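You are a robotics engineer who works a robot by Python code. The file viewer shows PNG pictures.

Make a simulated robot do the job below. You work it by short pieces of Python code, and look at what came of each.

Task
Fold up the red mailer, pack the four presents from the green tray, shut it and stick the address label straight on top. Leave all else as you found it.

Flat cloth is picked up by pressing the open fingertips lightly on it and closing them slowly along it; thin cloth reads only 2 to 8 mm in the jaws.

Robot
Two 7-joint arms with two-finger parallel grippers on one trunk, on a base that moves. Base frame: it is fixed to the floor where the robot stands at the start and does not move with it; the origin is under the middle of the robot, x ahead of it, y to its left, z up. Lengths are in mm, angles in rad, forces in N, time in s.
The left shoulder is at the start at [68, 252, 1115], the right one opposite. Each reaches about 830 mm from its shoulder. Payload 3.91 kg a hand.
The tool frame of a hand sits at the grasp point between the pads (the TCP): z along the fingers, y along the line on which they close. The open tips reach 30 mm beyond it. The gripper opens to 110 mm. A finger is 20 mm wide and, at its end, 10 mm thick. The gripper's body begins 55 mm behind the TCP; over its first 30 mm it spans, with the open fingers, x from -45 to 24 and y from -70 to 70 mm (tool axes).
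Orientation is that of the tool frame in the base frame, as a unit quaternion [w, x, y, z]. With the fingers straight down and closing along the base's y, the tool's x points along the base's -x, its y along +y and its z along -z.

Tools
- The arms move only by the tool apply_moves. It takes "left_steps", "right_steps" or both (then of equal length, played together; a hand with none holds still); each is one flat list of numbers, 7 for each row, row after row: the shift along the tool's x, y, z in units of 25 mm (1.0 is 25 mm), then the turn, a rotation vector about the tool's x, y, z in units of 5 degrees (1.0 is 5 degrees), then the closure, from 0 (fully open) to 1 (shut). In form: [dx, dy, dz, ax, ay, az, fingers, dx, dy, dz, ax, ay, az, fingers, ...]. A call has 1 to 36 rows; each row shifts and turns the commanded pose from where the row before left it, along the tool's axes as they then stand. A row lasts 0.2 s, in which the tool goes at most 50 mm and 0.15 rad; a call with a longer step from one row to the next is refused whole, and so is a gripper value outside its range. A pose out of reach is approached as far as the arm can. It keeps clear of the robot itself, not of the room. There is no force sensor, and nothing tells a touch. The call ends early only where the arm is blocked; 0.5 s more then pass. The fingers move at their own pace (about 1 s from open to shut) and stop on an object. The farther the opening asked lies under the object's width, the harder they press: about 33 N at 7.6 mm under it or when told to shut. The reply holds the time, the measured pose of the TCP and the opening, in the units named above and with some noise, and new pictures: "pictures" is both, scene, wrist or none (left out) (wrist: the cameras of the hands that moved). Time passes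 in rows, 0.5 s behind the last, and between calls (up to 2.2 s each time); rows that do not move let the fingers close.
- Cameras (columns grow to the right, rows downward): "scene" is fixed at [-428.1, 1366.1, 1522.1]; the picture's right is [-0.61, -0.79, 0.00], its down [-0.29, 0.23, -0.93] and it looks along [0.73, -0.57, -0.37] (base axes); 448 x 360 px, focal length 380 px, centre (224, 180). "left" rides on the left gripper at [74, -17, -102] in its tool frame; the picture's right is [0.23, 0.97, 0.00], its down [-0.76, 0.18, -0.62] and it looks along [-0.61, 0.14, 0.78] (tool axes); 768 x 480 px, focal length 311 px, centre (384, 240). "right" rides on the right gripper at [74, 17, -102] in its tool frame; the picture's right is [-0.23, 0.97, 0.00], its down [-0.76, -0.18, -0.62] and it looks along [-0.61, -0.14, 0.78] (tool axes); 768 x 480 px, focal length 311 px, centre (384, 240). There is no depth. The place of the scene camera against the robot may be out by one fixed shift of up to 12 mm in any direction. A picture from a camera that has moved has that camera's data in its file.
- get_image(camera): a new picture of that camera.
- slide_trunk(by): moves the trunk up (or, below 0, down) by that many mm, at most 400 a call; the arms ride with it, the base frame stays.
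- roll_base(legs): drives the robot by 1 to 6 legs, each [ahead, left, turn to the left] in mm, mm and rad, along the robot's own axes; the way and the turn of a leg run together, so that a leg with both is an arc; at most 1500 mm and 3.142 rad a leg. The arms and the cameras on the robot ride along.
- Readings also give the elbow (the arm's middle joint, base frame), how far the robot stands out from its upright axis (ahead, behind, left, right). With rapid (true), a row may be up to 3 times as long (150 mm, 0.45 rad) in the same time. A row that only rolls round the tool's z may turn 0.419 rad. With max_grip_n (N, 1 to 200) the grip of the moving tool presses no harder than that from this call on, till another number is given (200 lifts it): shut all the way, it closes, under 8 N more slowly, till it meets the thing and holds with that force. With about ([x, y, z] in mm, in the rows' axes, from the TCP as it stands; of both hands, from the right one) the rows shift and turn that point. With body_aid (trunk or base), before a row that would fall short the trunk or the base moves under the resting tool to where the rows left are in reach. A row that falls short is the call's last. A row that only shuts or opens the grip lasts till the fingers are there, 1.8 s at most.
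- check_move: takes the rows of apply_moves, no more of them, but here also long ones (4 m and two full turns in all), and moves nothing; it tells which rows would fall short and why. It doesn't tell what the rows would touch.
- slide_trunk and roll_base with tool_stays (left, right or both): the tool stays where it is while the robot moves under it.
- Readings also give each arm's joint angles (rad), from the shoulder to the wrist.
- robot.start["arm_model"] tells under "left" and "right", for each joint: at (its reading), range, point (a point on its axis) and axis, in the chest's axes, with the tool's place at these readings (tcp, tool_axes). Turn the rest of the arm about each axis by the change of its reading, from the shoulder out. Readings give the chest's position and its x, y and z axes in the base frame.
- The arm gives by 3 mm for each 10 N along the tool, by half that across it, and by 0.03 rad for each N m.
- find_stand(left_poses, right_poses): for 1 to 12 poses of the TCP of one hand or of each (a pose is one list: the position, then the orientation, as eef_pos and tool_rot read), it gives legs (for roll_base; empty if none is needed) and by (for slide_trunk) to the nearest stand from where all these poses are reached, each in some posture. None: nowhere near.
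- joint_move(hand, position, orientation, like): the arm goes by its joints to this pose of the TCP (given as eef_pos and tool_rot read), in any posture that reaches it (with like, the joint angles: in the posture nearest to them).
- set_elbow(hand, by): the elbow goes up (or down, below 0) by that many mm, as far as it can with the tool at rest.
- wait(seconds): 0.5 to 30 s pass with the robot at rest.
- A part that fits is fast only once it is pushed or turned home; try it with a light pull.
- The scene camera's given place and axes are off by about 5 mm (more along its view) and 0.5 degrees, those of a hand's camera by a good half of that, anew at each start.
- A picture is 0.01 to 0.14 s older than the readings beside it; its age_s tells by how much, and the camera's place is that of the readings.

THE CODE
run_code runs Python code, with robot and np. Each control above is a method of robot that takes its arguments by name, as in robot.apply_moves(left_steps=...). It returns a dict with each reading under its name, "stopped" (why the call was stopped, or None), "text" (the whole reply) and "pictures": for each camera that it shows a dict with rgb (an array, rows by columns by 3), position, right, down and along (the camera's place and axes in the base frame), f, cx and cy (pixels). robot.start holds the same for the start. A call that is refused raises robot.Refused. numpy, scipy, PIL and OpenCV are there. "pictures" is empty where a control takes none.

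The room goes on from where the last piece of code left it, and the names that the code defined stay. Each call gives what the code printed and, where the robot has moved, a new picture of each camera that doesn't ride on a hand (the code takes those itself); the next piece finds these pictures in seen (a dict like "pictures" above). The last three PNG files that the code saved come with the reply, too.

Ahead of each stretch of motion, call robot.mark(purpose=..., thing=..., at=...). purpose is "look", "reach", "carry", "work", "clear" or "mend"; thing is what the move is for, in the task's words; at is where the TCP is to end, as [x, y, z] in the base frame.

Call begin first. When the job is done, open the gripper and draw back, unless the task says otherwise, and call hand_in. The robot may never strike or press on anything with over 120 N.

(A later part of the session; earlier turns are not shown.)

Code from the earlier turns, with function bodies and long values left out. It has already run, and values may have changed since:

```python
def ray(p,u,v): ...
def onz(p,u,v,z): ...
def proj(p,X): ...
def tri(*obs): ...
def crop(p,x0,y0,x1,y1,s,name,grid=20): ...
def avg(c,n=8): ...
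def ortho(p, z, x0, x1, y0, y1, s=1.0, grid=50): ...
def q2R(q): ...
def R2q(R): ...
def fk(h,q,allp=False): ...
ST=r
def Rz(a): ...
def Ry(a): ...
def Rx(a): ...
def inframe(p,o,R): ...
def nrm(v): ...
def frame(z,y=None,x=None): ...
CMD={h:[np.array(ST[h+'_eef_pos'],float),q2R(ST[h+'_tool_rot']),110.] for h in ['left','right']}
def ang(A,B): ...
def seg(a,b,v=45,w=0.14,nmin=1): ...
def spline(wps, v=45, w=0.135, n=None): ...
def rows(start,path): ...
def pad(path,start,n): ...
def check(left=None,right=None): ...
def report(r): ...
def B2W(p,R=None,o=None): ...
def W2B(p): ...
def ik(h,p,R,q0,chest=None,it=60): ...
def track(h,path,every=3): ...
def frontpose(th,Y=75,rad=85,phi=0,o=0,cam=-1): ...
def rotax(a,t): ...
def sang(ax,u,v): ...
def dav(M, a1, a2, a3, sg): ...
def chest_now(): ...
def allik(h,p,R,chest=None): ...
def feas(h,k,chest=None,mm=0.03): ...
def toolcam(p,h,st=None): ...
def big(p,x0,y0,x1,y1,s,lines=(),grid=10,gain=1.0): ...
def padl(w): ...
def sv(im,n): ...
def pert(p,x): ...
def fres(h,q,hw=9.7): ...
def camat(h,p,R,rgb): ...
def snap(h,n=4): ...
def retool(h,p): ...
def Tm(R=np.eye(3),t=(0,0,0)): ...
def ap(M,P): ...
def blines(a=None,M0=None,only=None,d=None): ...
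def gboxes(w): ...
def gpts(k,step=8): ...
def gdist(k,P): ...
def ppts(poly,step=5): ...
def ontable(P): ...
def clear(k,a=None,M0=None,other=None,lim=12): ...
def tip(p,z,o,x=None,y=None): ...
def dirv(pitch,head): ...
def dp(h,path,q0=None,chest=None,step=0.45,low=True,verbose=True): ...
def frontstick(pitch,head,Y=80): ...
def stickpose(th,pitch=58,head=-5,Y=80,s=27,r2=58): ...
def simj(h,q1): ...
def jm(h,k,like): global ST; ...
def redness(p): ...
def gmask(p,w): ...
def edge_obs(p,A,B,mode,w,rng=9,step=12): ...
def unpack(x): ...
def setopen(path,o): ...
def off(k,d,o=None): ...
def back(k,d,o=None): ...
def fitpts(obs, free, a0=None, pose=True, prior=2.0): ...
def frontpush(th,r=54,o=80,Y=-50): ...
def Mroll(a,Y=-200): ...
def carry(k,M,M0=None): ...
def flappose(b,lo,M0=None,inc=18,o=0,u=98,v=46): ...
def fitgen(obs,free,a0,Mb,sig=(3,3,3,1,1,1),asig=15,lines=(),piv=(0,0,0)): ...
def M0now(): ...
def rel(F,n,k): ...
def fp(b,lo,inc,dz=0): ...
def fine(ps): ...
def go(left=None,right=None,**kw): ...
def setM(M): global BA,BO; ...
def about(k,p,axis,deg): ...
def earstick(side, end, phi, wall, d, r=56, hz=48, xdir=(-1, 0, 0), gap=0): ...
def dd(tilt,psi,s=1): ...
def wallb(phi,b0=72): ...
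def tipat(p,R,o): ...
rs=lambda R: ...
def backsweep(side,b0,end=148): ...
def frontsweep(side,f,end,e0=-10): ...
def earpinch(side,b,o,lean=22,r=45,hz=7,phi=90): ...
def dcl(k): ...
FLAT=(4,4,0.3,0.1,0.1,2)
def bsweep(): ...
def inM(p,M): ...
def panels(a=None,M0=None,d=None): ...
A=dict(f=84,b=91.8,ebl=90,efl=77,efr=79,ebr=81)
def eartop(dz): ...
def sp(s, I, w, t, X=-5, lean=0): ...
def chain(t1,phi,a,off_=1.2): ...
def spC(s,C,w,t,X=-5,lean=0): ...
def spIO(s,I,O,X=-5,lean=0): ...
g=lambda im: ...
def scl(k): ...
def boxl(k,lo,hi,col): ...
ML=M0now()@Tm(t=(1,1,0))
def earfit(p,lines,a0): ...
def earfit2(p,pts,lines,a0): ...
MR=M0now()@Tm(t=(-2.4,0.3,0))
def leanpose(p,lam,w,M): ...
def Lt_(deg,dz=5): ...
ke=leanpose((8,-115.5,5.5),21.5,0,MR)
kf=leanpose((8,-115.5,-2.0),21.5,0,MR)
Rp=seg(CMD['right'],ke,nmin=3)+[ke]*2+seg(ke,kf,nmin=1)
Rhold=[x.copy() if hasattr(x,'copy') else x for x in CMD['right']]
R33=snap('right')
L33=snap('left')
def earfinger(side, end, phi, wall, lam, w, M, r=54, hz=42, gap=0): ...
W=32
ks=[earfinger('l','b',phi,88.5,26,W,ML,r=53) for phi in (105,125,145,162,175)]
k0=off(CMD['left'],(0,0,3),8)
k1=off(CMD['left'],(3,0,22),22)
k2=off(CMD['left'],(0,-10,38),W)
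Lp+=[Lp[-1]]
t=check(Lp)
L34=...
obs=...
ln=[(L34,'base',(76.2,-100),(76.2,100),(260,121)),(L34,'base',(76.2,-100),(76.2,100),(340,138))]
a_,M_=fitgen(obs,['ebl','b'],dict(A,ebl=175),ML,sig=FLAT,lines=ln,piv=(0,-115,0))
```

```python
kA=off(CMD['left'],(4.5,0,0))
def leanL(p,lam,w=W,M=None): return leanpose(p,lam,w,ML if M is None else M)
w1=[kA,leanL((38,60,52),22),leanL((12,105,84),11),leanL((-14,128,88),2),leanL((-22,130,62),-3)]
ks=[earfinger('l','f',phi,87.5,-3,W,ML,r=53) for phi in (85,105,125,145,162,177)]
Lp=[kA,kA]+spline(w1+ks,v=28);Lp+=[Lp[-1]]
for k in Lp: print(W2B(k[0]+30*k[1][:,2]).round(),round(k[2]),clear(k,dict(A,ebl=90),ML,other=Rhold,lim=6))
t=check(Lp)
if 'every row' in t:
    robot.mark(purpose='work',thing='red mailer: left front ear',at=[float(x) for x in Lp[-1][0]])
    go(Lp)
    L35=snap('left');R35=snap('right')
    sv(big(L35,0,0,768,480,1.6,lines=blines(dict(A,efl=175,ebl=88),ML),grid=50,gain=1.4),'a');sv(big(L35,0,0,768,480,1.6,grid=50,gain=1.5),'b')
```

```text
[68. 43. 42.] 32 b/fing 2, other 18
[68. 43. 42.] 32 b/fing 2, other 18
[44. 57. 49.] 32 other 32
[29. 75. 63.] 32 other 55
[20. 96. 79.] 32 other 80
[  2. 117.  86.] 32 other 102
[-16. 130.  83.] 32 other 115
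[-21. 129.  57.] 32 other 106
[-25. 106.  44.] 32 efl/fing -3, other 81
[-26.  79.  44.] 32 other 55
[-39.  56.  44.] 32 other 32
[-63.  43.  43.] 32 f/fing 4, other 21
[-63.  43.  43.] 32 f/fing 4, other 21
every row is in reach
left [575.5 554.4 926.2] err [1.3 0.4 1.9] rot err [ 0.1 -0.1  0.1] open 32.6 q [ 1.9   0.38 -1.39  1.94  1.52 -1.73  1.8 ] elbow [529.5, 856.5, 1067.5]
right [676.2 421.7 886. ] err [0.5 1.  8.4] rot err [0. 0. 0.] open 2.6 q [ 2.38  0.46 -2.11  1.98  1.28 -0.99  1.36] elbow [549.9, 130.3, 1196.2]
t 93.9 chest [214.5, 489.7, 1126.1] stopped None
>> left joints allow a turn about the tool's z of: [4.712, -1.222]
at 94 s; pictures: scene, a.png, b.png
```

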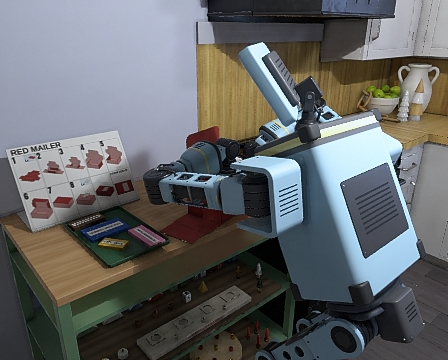

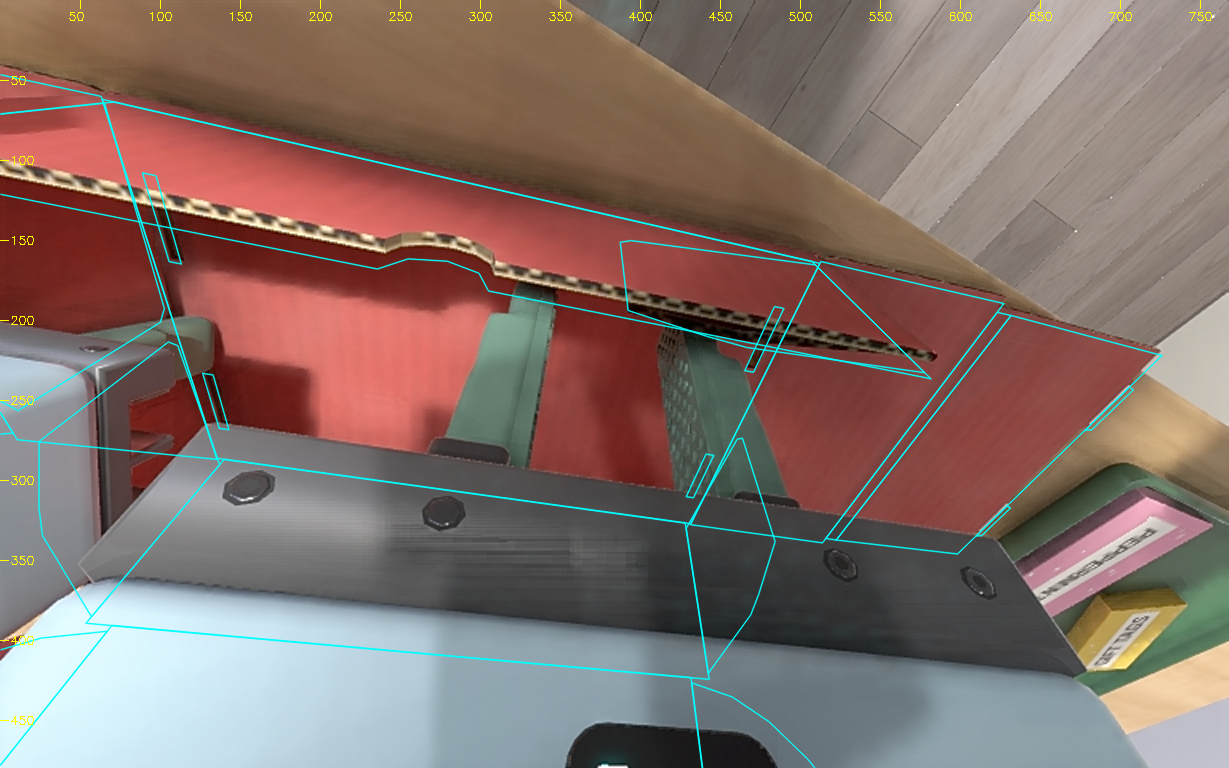

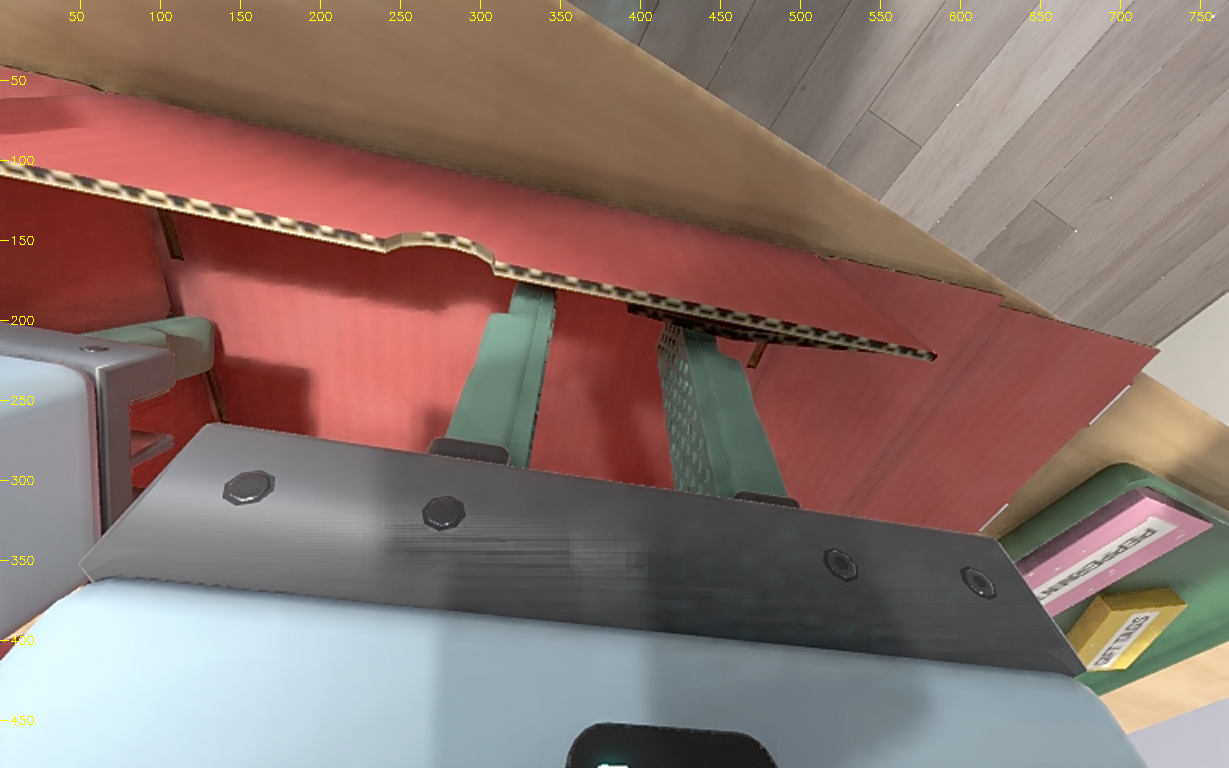

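```python
obs=[(L35,'f',(-79.1,115),(584,222)),(L35,'base',(-76.2,118.2),(518,161)),(L35,'sl1',(-77,79),(628,186)),(L35,'sl3',(-70.5,77),(725,218)),(L35,'base',(-25,111),(470,229)),(L35,'base',(-25,-111),(111,162)),(L35,'base',(-76.2,-118.2),(66,58)),(L35,'efl',(-61,72),(394,193))]
ln=[(L35,'f',(-79.1,-100),(-79.1,100),(2,105)),(L35,'f',(-79.1,-100),(-79.1,100),(200,146)),(L35,'f',(-79.1,-100),(-79.1,100),(350,177)),(L35,'efl',(-76.5,0),(-73.8,44),(480,211))]
a_,M_=fitgen(obs,['efl','f'],dict(A,efl=175),ML,sig=FLAT,lines=ln,piv=(0,-115,0))
sv(big(L35,350,130,650,280,4,lines=blines(a_,M_),grid=20,gain=1.6),'a');sv(big(R35,0,0,768,480,1.2,lines=blines(A,MR),grid=50,gain=1.4),'c')
```

```text
pose [-1.4  0.3 -0.8 -0.1 -0.   0.1] {'efl': 172.1, 'f': 85.9} res [ 3.8  2.3 -4.8  0.   0.2 -0.1  1.8  0.4 -0.9  0.  -0.7 -0.3 -1.4  0.9
  0.4 -0.3 -0.4  0.2  0.8  0.7]
at 94 s; pictures: a.png, c.png
```

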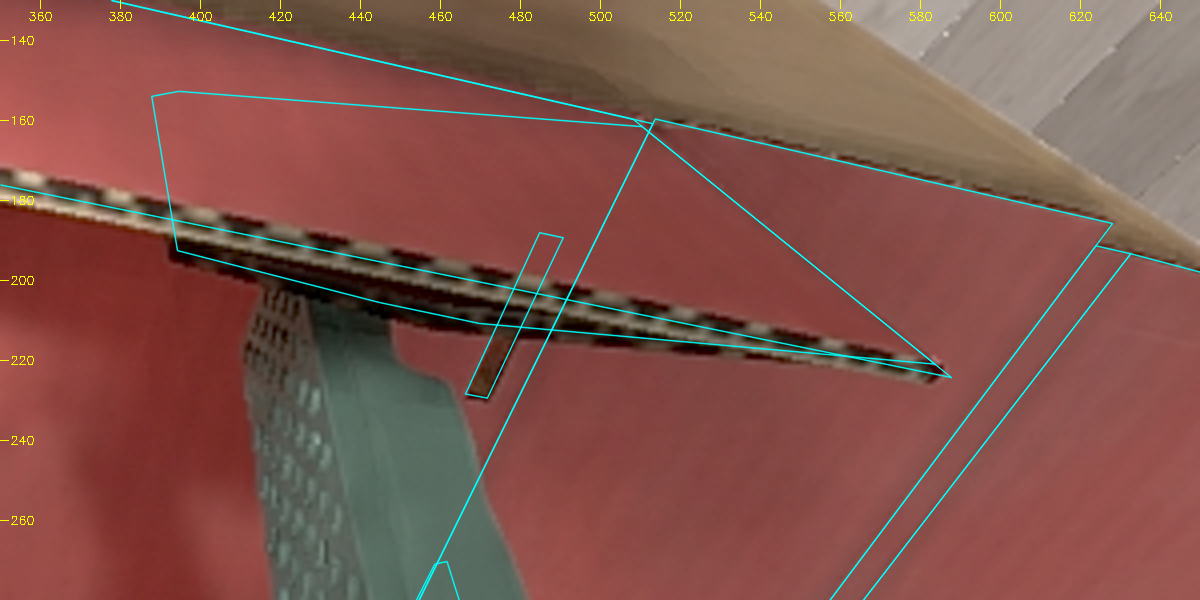

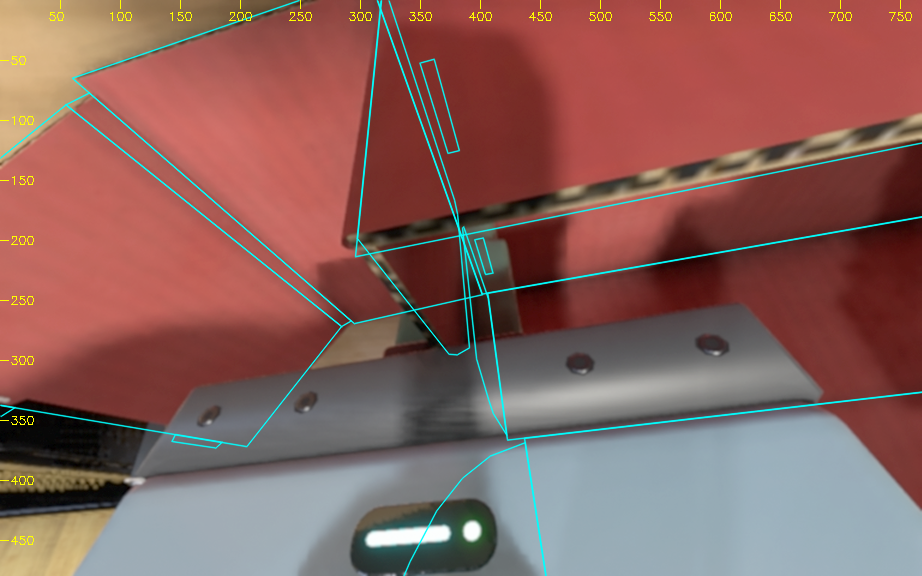

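```python
A.update(f=86.5,b=88.4,efl=88,ebl=88)
kA=off(CMD['left'],(-3,0,0))
Mr=Mroll(10,-118.2)
o,_=panels(A,Mr);print([W2B(p).round() for p in o['tabl0']])
pre=sp(1,(-180,60),0,42,X=-3)
w1=[kA,leanL((-42,62,58),-2),leanL((-25,115,98),0,24),sp(1,(-95,125),8,20,X=-8),pre]
Lp=[kA,kA]+spline(w1,v=42)
Rroll=off(carry(Rhold,Mr),(0,0,2))
n0=5
Rp=[Rhold]*n0+seg(Rhold,Rroll,nmin=len(Lp)-n0-1)
for i,k in enumerate(Lp):
    fr=np.clip((i-n0+1)/(len(Lp)-n0-1),0,1);print(i,W2B(k[0]+30*k[1][:,2]).round(),round(k[2]),clear(k,A,Mroll(10*fr,-118.2),lim=25),'minz %.0f'%min(P[:,2].min() for P in gpts(k).values()))
t=check(Lp,Rp)
res=dp('left',Lp+[sp(1,(-125,10),0,42),spC(1,chain(24,24,18),0,42),spC(1,chain(60,22,18),0,40),spC(1,chain(90,25,18),0,35),spC(1,chain(90,46,44),52,28),spIO(1,(43,97),(-12,68)),spIO(1,(50,70),(-2,52)),spIO(1,(40,46),(-2,38)),spIO(1,(24,33),(-2,31)),spIO(1,(9,28),(-2,28))],np.array(ST['left_joint angles']))
```

```text
[array([-54., 275.,  69.]), array([-27., 275.,  69.]), array([-28., 278.,  70.]), array([-53., 278.,  70.])]
0 [-66.  43.  43.] 32 f/fing 3 minz 894
1 [-66.  43.  43.] 32 f/fing 3 minz 894
2 [-40.  65.  59.] 32 efl/fing 24 minz 911
3 [-31.  93.  84.] 27 efl/fing 7 minz 935
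4 [-21. 125. 102.] 22  minz 953
5 [-15. 158. 113.] 17  minz 962
6 [-11. 192. 121.] 12  minz 968
7 [ -7. 224. 123.] 7  minz 970
8 [ -5. 252. 112.] 5  minz 958
9 [ -3. 277.  89.] 2 sl3/fing 17 minz 934
10 [ -3. 298.  60.] 0 sl3/fing 16 minz 905
every row is in reach
left jumps 0 min margin 0.25 at 7 psi 48..88 q0 [ 1.97  0.39 -1.48  1.96  1.56 -1.64  1.82] qN [ 1.93  0.62 -1.46  1.98  1.48 -1.64  1.61] elb [ 530.  859. 1089.] [ 494.  927. 1081.]
at 94 s; pictures: scene
```

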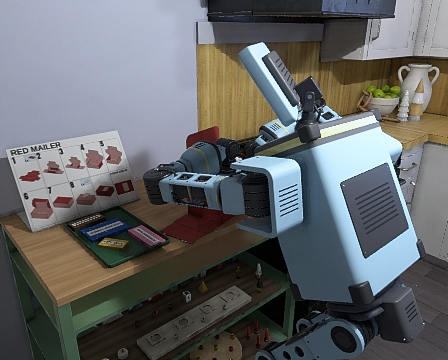

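```python
Mr=Mroll(12,-118.2)
pre=sp(1,(-178,72),0,42,X=-3)
w1=[kA,leanL((-42,62,58),-2),leanL((-25,115,100),0,24),sp(1,(-95,132),8,20,X=-8),pre]
Lp=[kA,kA]+spline(w1,v=42)
Rroll=off(carry(Rhold,Mr),(0,0,2))
Rp=[Rhold]*n0+seg(Rhold,Rroll,nmin=len(Lp)-n0-1)
for i,k in enumerate(Lp):
    fr=np.clip((i-n0+1)/(len(Lp)-n0-1),0,1);print(i,W2B(k[0]+30*k[1][:,2]).round(),round(k[2]),clear(k,A,Mroll(12*fr,-118.2),lim=25))
t=check(Lp,Rp)
if 'every row' in t:
    robot.mark(purpose='reach',thing='red mailer: left side wall',at=[float(x) for x in pre[0]])
    go(Lp,Rp)
    L36=snap('left');R36=snap('right')
    sv(big(L36,0,0,768,480,1.6,lines=blines(A,Mr),grid=50,gain=1.2),'a');sv(big(L36,0,0,400,300,3,grid=20,gain=1.5),'b');sv(big(R36,0,0,768,480,1.2,lines=blines(A,Mr),grid=50,gain=1.4),'c')
```

```text
0 [-66.  43.  43.] 32 f/fing 3
1 [-66.  43.  43.] 32 f/fing 3
2 [-40.  65.  59.] 32 efl/fing 24
3 [-31.  93.  84.] 27 efl/fing 8
4 [-22. 124. 104.] 23 
5 [-15. 156. 117.] 18 
6 [-11. 190. 127.] 12 
7 [ -7. 222. 131.] 8 
8 [ -5. 250. 121.] 5 
9 [ -3. 275. 100.] 2 sl3/fing 16
10 [ -3. 296.  72.] 0 sl3/fing 17
every row is in reach
left [546.  829.6 947.8] err [-0.3 -2.7  1.8] rot err [ 0.  -0.1  0.3] open 0.2 q [ 1.58  1.58 -1.18  2.15  2.09 -0.98  0.64] elbow [225.2, 1075.7, 1113.6]
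right [678.5 415.4 885.9] err [ 1.1 -0.1  6.2] rot err [-0.3  0.1 -0.1] open 2.9 q [ 2.34  0.6  -2.08  1.98  1.33 -0.82  1.27] elbow [537.4, 88.8, 1180.5]
t 97.4 chest [214.6, 489.6, 1126.1] stopped None
>> left joints allow a turn about the tool's z of: [3.491, -2.269]
>> right joints allow a turn about the tool's z of: [1.745, -4.363]
at 97 s; pictures: scene, a.png, b.png, c.png
```

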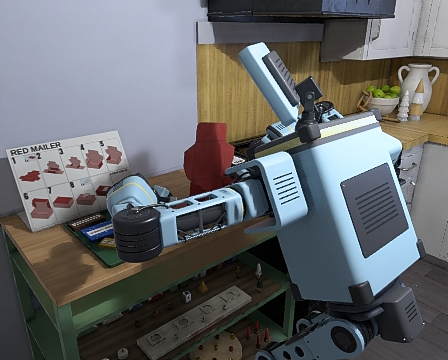

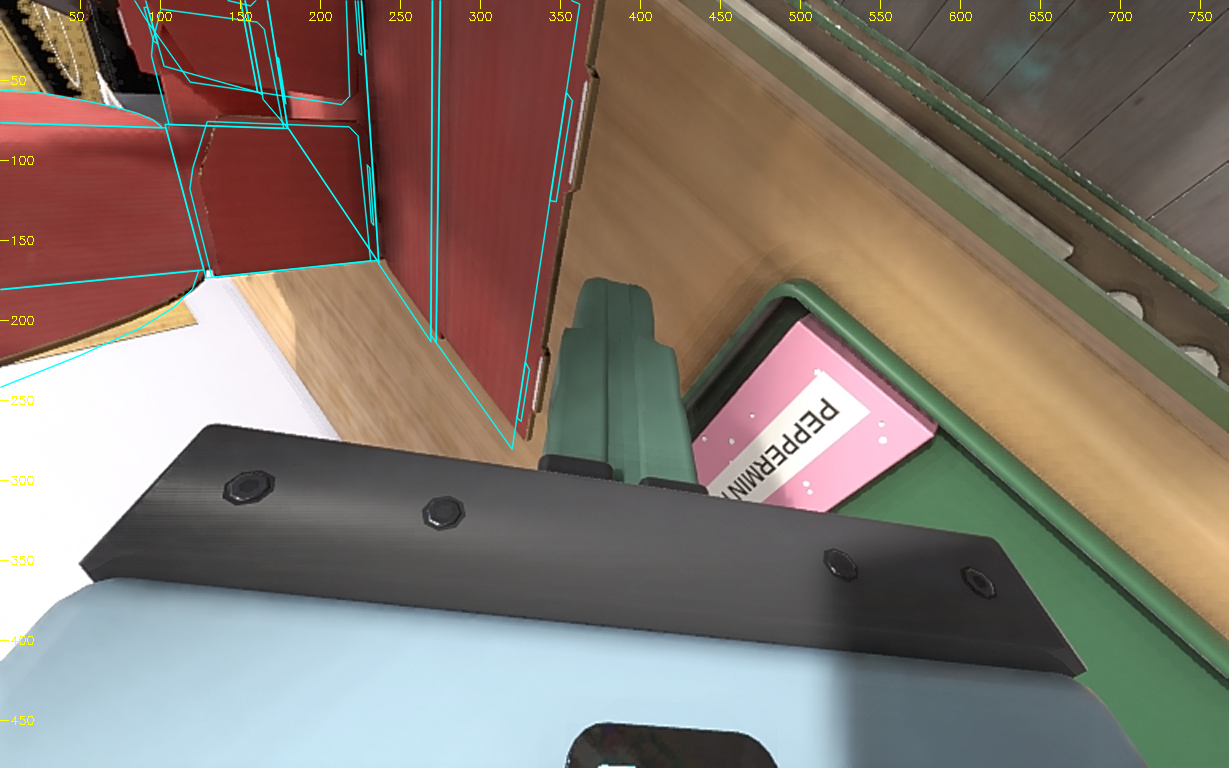

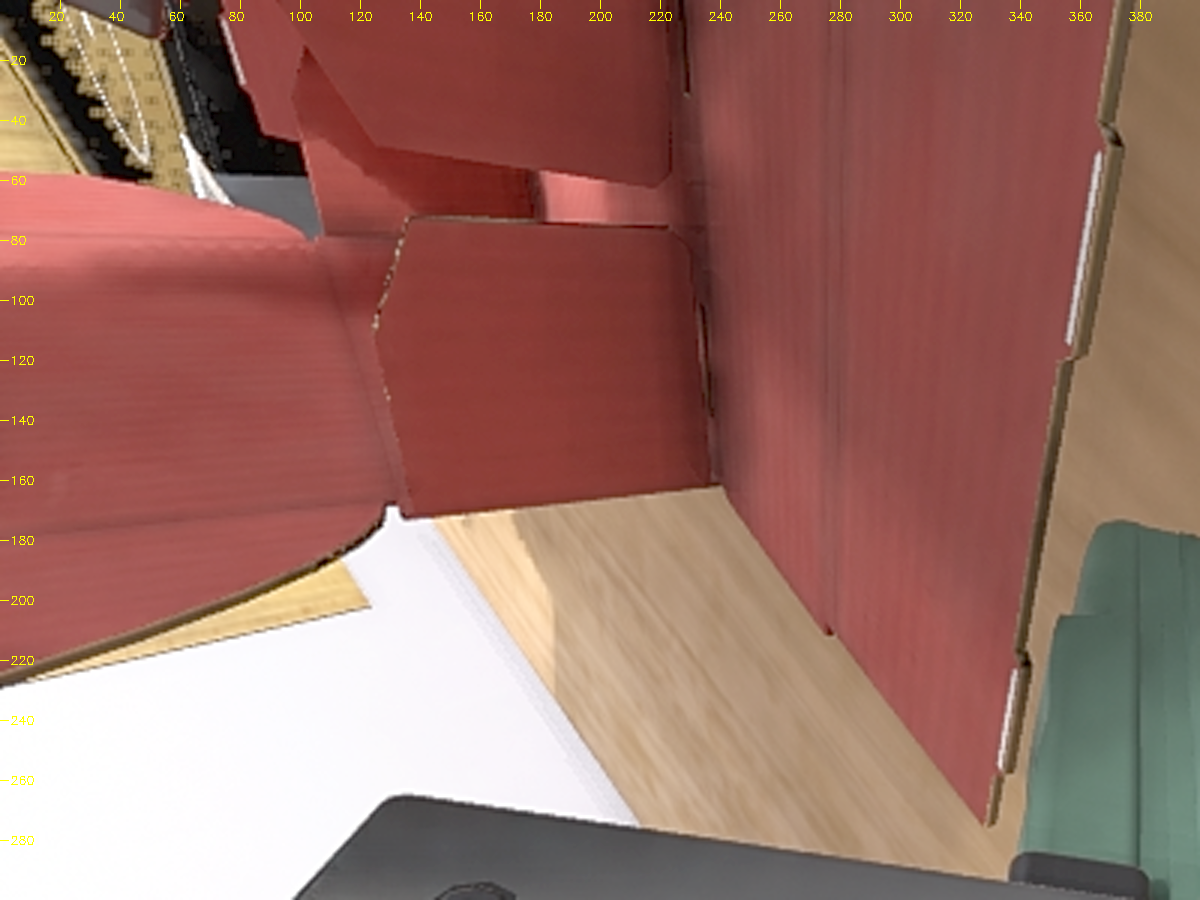

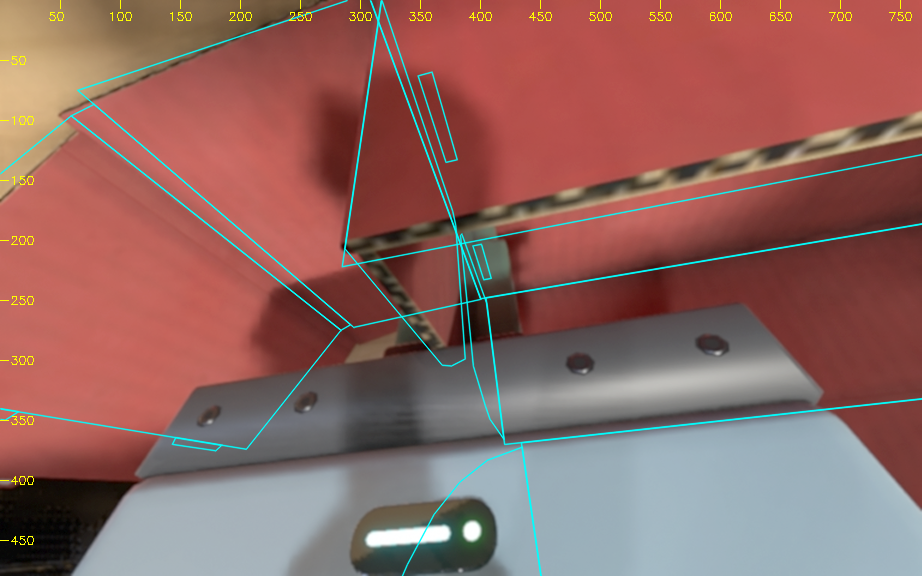

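```python
obs=[(L36,'sl3',(70.5,77),(329,274)),(L36,'sl1',(77,79),(276,211)),(L36,'base',(76.2,118.2),(240,162)),(L36,'sl3',(-52.5,80),(370,48)),(L36,'sl3',(-28.5,80),(359,118)),(L36,'sl3',(28.5,80),(340,220)),(L36,'ebl',(76.5,0),(134,172)),(L36,'ebl',(61,72),(136,72)),(L36,'ebl',(7,72),(222,76)),(L36,'ebl',(73.8,44),(125,112)),(L36,'efl',(-61,72),(126,48)),(L36,'efl',(-7,72),(219,62)),(L36,'efl',(-3.5,68),(223,57)),(L36,'base',(76.2,-115),(179,80)),(L36,'b',(78.8,-107),(104,80))]
a_,M_=fitgen(obs,['sl1','ebl','efl','f','b'],A,Mr,sig=(3,2,1,1.5,0.3,1),piv=(0,-118,0))
sv(big(L36,0,0,400,300,3,lines=blines(a_,M_),grid=20,gain=1.5),'b')
o,_=panels(a_,M_);E=np.mean([W2B(p) for p in o['tabl0'][2:]],0);print('edge u,Z',118.2-E[1],E[2])
print('ear bottom corners in floor frame',[(np.linalg.inv(M_)@np.r_[o[n][2],1])[:3].round(1) for n in ('efl','ebl')])
kk=[L36['tcp'],L36['R'],0];print('tip now',W2B(kk[0]+30*kk[1][:,2]).round(1))
```

```text
pose [ 0.4 -0.2  0.2 -0.8 -0.   0.7] {'sl1': 0.1, 'ebl': 88.3, 'efl': 88.4, 'f': 87.1, 'b': 88.9} res [-0.3 -0.1 -1.2 -1.6  0.4 -0.2  0.   1.6  0.  -3.8  0.5  2.3  2.4 -1.7
 -0.6 -0.8  1.2 -0.4 -1.2  1.8 -0.4  0.6 -0.4 -0.1  0.5 -0.3  1.3  0.8
 -0.4  0. ]
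edge u,Z -157.03739280471842 78.40875675942124
ear bottom corners in floor frame [array([ -4.7, 117. ,  10.7]), array([  4.4, 117.1,   8.3])]
tip now [ -2.2 293.6  73.4]
at 97 s; pictures: b.png
```

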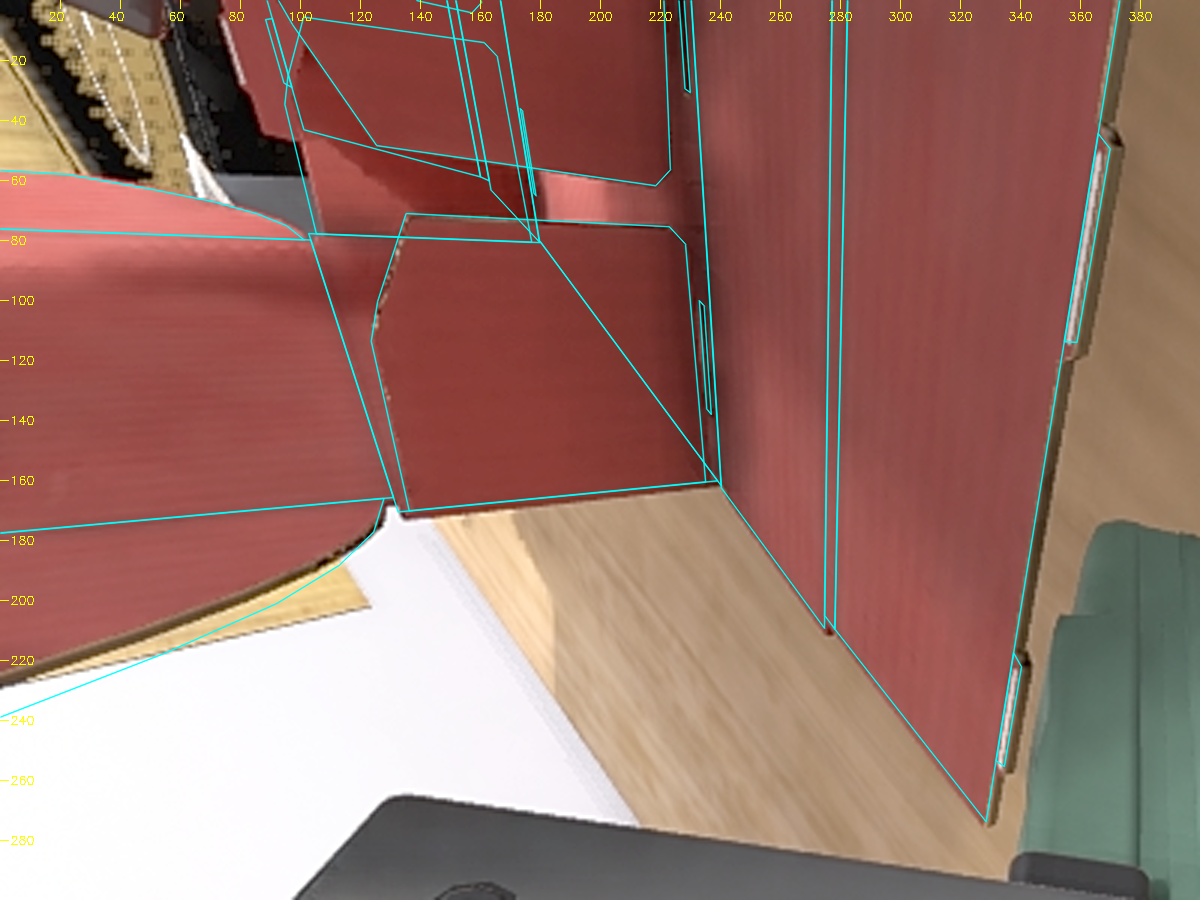

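```python
t=42;tr=np.radians(t);ax=np.array([np.sin(tr),-np.cos(tr)]);nn=np.array([np.cos(tr),np.sin(tr)])
E2=np.array([-157,78.])
ins=sp(1,E2-nn*23+ax*58,0,42,X=-3)
print(W2B(ins[0]+30*ins[1][:,2]).round(),clear(ins,a_,M_),'min z rail',gpts(ins)['body'][:,2].min())
p1=seg(CMD['left'],ins,v=30)
kq=spC(1,chain(24,24,18),0,42,X=-3)
p2=seg(ins,kq,nmin=3)
p3=spline([kq,spC(1,chain(42,22,18),0,41,X=-3),spC(1,chain(60,22,18),0,40,X=-3)],v=22)
Lp=p1+p2+p3;Rp=[CMD['right']]*len(p1)+seg(CMD['right'],Rhold,nmin=len(p2)+1)
for k in Lp: print(W2B(k[0]+30*k[1][:,2]).round(),round(k[2]))
rest=spline([p3[-1],spC(1,chain(90,25,18),0,35),spC(1,chain(90,46,44),52,28),spIO(1,(43,97),(-12,68)),spIO(1,(50,70),(-2,52)),spIO(1,(40,46),(-2,38)),spIO(1,(24,33),(-2,31)),spIO(1,(9,28),(-2,28))],v=24)
t=check(Lp+rest,Rp)
if 'every row' in t:
    robot.mark(purpose='work',thing='red mailer: left side wall',at=[float(x) for x in Lp[-1][0]])
    go(Lp,Rp)
    A.update(sl1=60,sl2=11,sl3=11)
    L37=snap('left');R37=snap('right')
    sv(big(L37,0,0,768,480,1.6,lines=blines(A),grid=50,gain=1.2),'a');sv(big(R37,0,0,768,480,1.2,lines=blines(A,MR),grid=50,gain=1.4),'c')
```

```text
[ -3. 253.  20.] sl3/fing 10 min z rail 887.5697971402295
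[ -3. 282.  55.] 0
[ -3. 268.  37.] 0
[ -3. 253.  20.] 0
[ -3. 241.  27.] 0
[ -3. 228.  34.] 0
[ -3. 216.  41.] 0
[ -3. 204.  58.] 0
[ -3. 189.  73.] 0
[ -3. 171.  85.] 0
every row is in reach
left [582.  711.3 960.9] err [-2.7 -1.2  1.6] rot err [ 0.  -0.3  0.3] open 0.2 q [ 1.73  1.23 -1.22  2.22  1.75 -1.01  1.17] elbow [337.7, 1051.1, 1078.9]
right [675.3 421.6 885.8] err [-0.4  0.9  8.2] rot err [0.4 0.3 0.3] open 2.9 q [ 2.39  0.47 -2.11  1.98  1.28 -0.98  1.36] elbow [551.9, 126.5, 1197.3]
t 99.7 chest [214.6, 489.7, 1125.7] stopped None
>> left joints allow a turn about the tool's z of: [4.189, -1.745]
>> right joints allow a turn about the tool's z of: [1.745, -4.538]
at 100 s; pictures: scene, a.png, c.png
```

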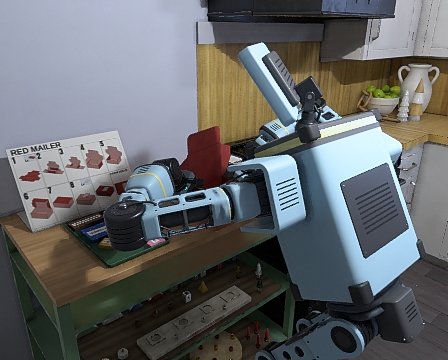

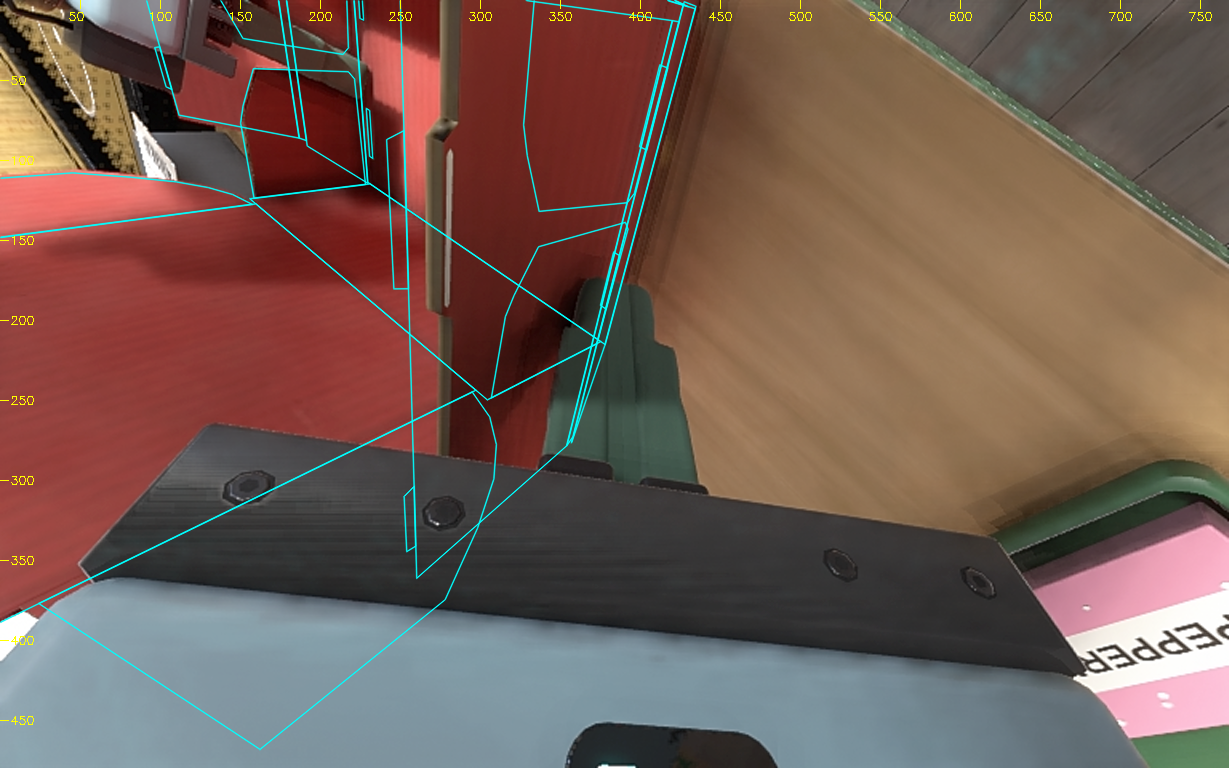

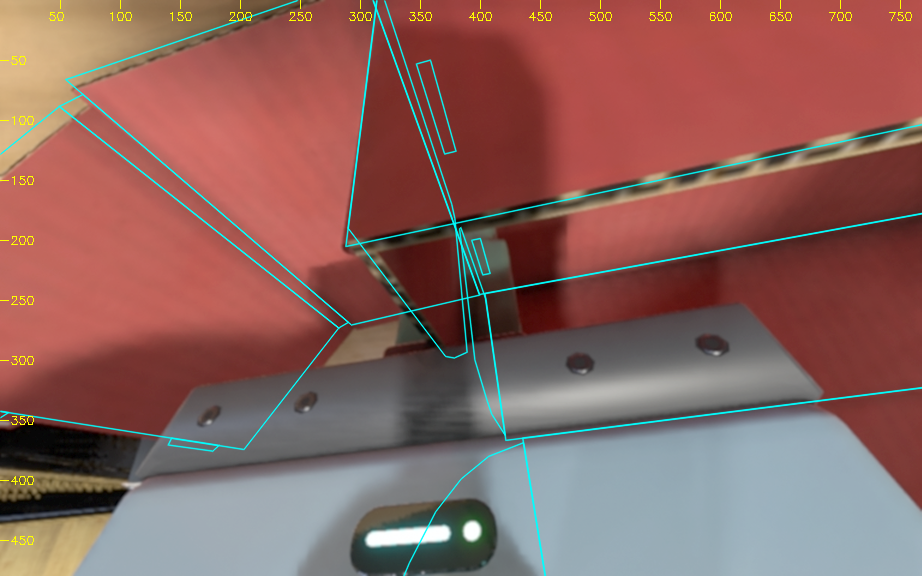

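```python
sv(big(L37,100,0,480,300,3.2,grid=20,gain=1.7),'b')
obs=[(L37,'sl3',(-53,80),(272,85)),(L37,'sl3',(-28,80),(270,193)),(L37,'base',(76.2,-115),(229,115)),(L37,'b',(78.8,-107),(160,127)),(L37,'sl3',(-54,77),(280,76))]
ln=[(L37,'sl3',(-70,77),(70,77),(278,280)),(L37,'sl3',(-70,77),(70,77),(281,10)),(L37,'sl2',(-70,3),(70,3),(437,10)),(L37,'sl2',(-70,3),(70,3),(401,160))]
a_,M_=fitgen(obs,['sl1','sl3','sl2'],A,M0now(),sig=(3,2,1,1.0,0.3,1),piv=(0,-118,0),lines=ln)
sv(big(L37,100,0,480,300,3.2,lines=blines(a_,M_),grid=20,gain=1.7),'a')
```

```text
pose [-0.2  0.5  0.4  1.7  0.1  0.8] {'sl1': 51.3, 'sl3': 12.4, 'sl2': 13.6} res [-2.2 -0.9  0.4 -0.5  2.8  0.2 -1.  -0.   0.8  1.6 -0.1  0.5  1.  -2.4]
at 100 s; pictures: b.png, a.png
```

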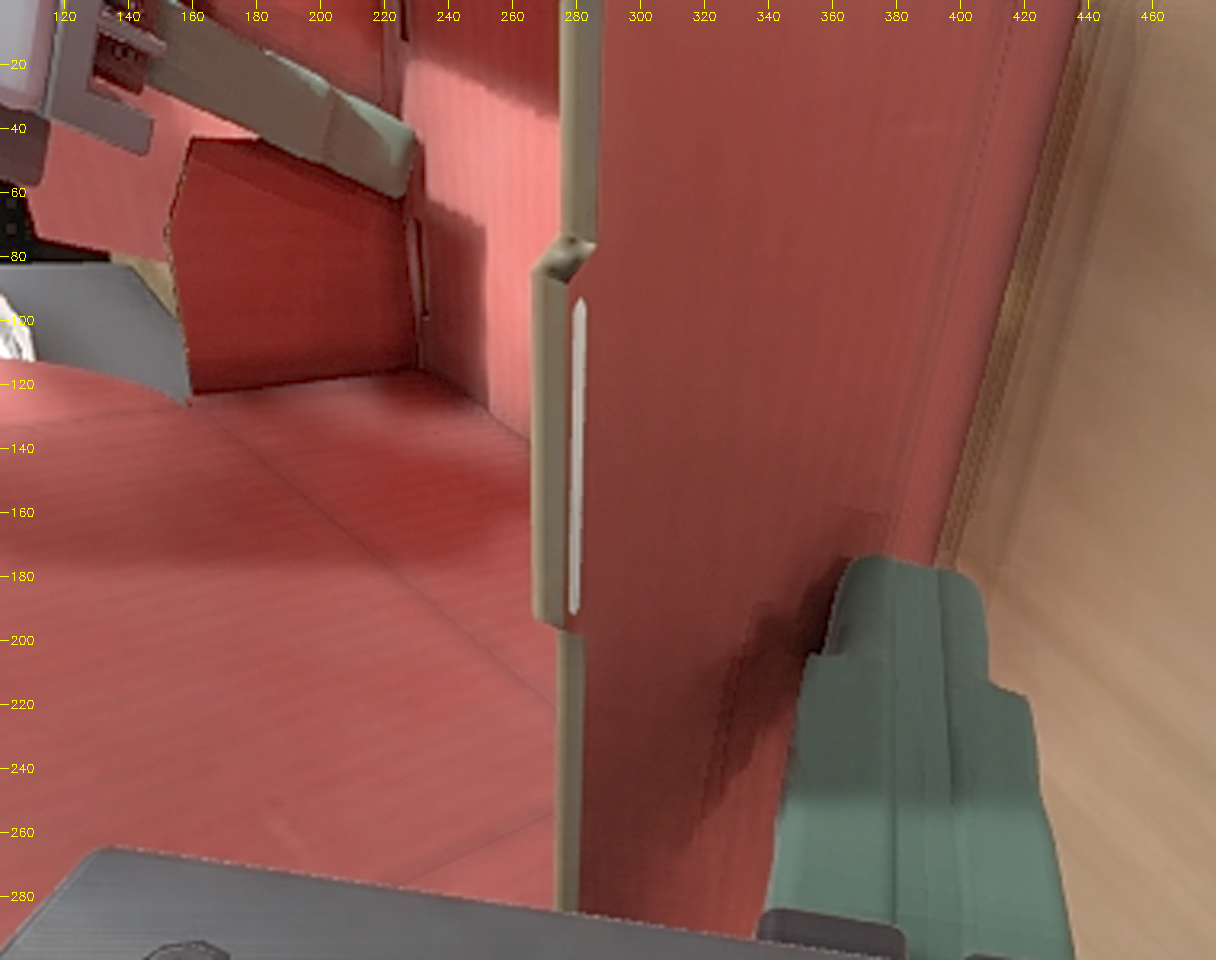

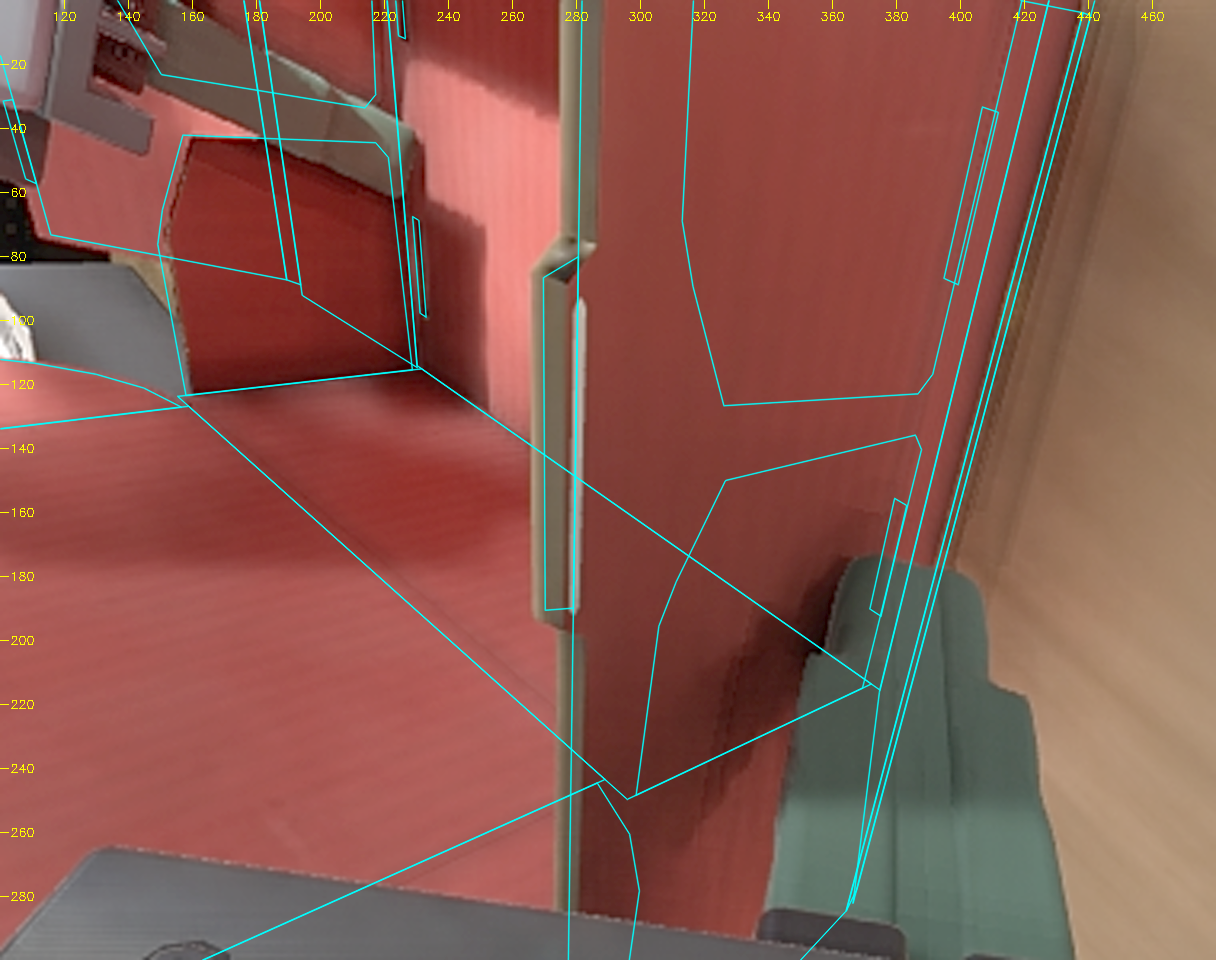

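```python
obs+=[(L37,'base',(56,-111),(233,99)),(L37,'ebr',(76.5,0),(160,122))]
ln=[(L37,'sl3',(-70,77),(70,77),(278,280)),(L37,'sl3',(-70,77),(70,77),(281,10)),(L37,'sl2',(-70,0),(70,0),(416,20)),(L37,'sl1',(-70,0),(70,0),(434,4)),(L37,'sl1',(-70,0),(70,0),(391,175)),(L37,'b',(78.8,-100),(78.8,100),(270,216)),(L37,'b',(0,-100),(0,100),(264,137)),(L37,'lid',(0,107),(100,107),(240,272))]
a_,M_=fitgen(obs,['sl1','sl3','sl2'],A,M0now(),sig=(3,2,1,1.0,0.3,1),piv=(0,-118,0),lines=ln)
S=[CMD['left'],spC(1,chain(76,20,18),0,38,X=-3),spC(1,chain(90,24,19),8,35,X=-3),spC(1,chain(90,46,42),50,28,X=-3)]
Lp=spline(S,v=20)
for k in Lp: print(W2B(k[0]+30*k[1][:,2]).round(),round(k[2]),'other',min(gdist(Rhold,np.vstack(list(gpts(k).values()))).values()).__round__())
robot.mark(purpose='work',thing='red mailer: left side wall',at=[float(x) for x in Lp[-1][0]])
go(Lp)
A.update(sl1=90,sl2=23,sl3=23)
L38=snap('left');R38=snap('right')
sv(big(L38,0,0,768,480,1.6,lines=blines(A),grid=50,gain=1.2),'a');sv(big(L38,0,0,768,480,1.6,grid=50,gain=1.4),'b')
```

```text
pose [-1.2  2.1  0.5  0.4  0.1  0.6] {'sl1': 61.5, 'sl3': 4.1, 'sl2': 6.9} res [-1.1 -0.5  1.  -1.3  3.3 -0.2  0.3  0.2  0.4  1.6 -0.1 -0.9 -0.8  1.8
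 -0.7  0.4 -0.2  0.7 -0.7 -2.8  0.5 -0.9]
[ -3. 155.  92.] 0 other 193
[ -3. 138.  94.] 2 other 175
[ -3. 122.  94.] 8 other 155
[ -3. 117.  97.] 50 other 131
left [603.8 655.5 975.2] err [ 1.1 -0.7 -0.4] rot err [ 0.2 -0.1 -0.1] open 49.6 q [ 1.92  0.93 -1.3   2.15  1.64 -1.27  1.45] elbow [425.7, 1004.5, 1088.2]
right [675.6 421.5 885.6] err [-0.1  0.8  8. ] rot err [0.2 0.2 0.1] open 2.8 q [ 2.39  0.47 -2.11  1.98  1.29 -0.98  1.35] elbow [551.9, 126.5, 1197.3]
t 101.1 chest [215.5, 490.0, 1123.6] stopped None
>> left joints allow a turn about the tool's z of: [4.363, -1.571]
at 101 s; pictures: scene, a.png, b.png
```

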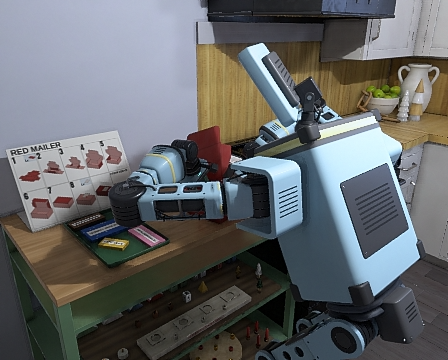

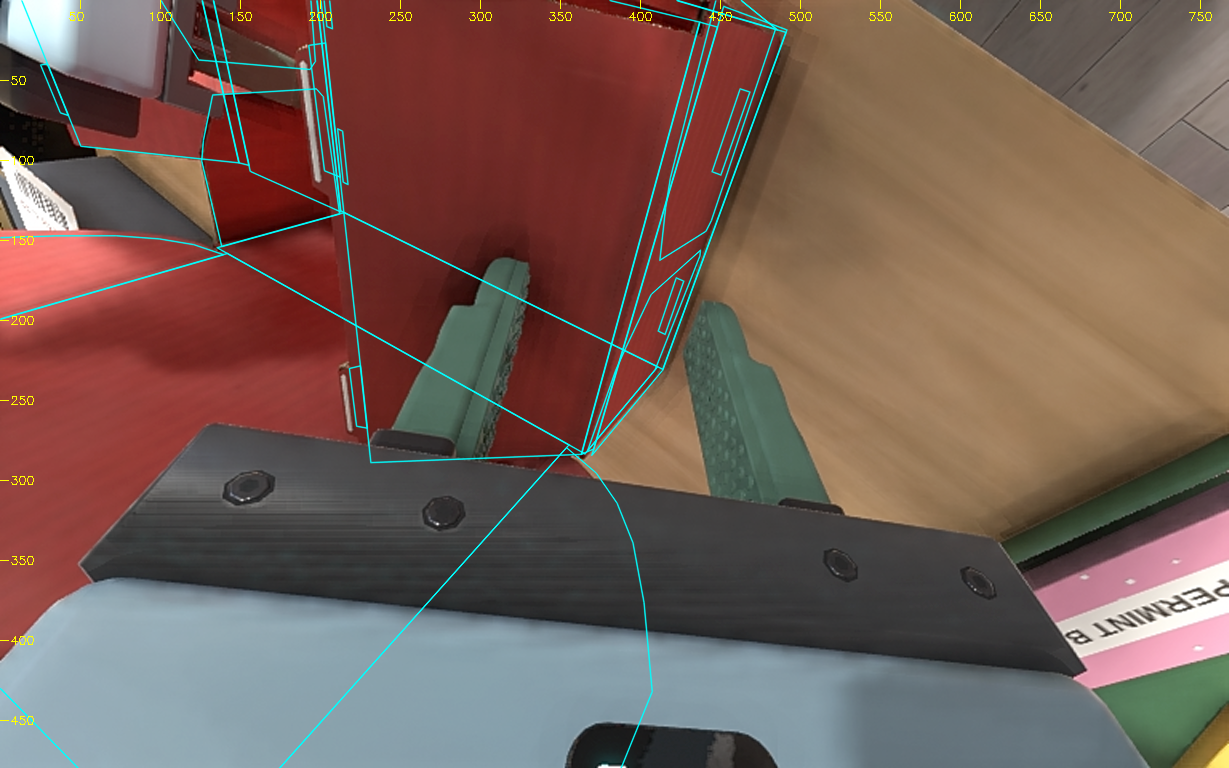

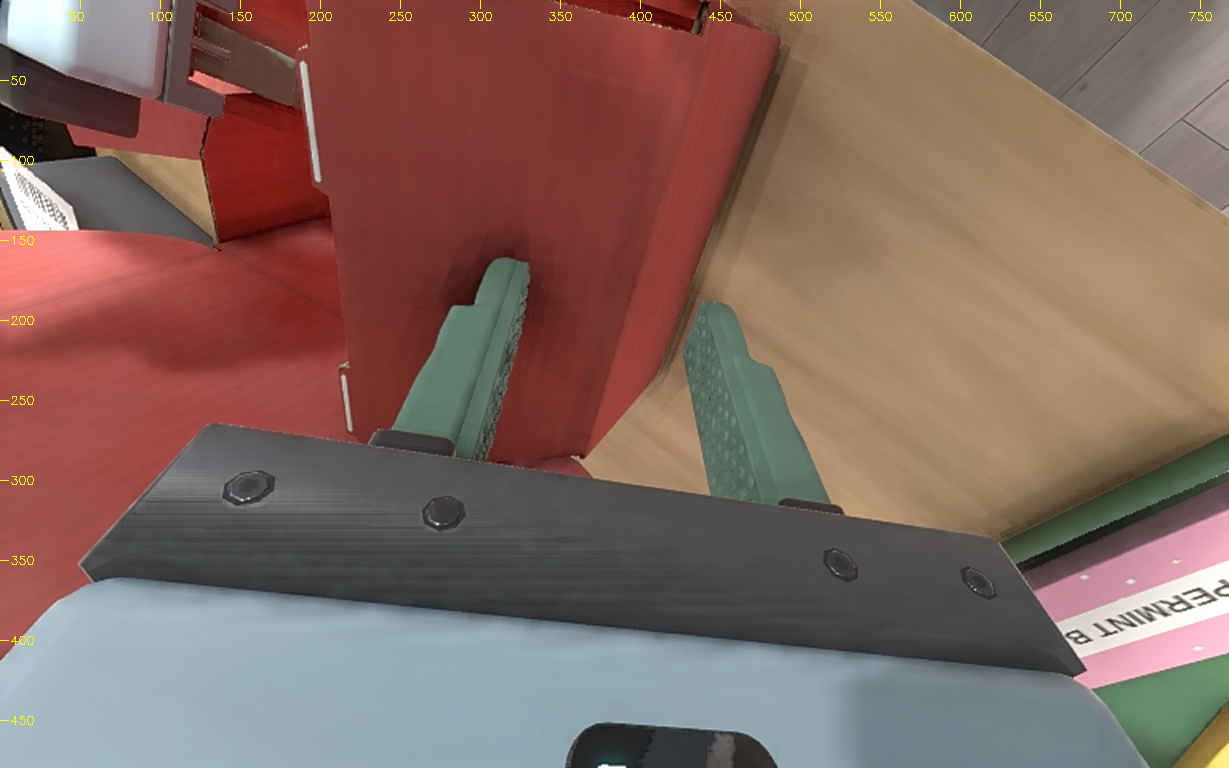

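```python
obs=[(L38,'sl1',(-77,0),(487,22)),(L38,'sl1',(77,0),(410,232)),(L38,'sl1',(77,79),(366,285)),(L38,'sl3',(-28,80),(198,117)),(L38,'sl3',(28,80),(213,229)),(L38,'sl3',(-53,80),(185,32)),(L38,'ebr',(76.5,0),(135,151)),(L38,'sl2',(-73,3),(435,20))]
a_,M_=fitgen(obs,['sl1','sl3','sl2'],A,M0now(),sig=(3,3,1,1.0,0.3,1),piv=(0,0,0))
MLs=M0now()@Tm(t=(-1.5,-1.5,0))
f=lambda k:carry(k,MLs)
S=[CMD['left'],f(spIO(1,(42,98),(-11,70),X=-2)),f(spIO(1,(49,71),(-2.5,53),X=-2)),f(spIO(1,(40,47),(-2,39),X=-2))]
Lp=spline(S,v=16,w=0.09)
for k in Lp: print(W2B(k[0]+30*k[1][:,2]).round(),round(k[2]),'other',min(gdist(Rhold,np.vstack(list(gpts(k).values()))).values()).__round__())
t=check(Lp)
```

```text
pose [ 0.8 -2.7  0.3  0.1  0.2 -0.5] {'sl1': 90.0, 'sl3': 19.9, 'sl2': 25.3} res [-0.1 -0.3 -0.1 -0.4 -1.2 -0.5 -1.2 -5.  -0.   2.1  1.  -0.2  1.   1.5
  0.6  0.9]
[ -3. 105.  88.] 57 other 117
[-4. 97. 77.] 58 other 107
[-4. 93. 65.] 55 other 103
[-4. 95. 53.] 49 other 101
[-4. 98. 43.] 43 other 92
every row is in reach
at 101 s; pictures: scene
```

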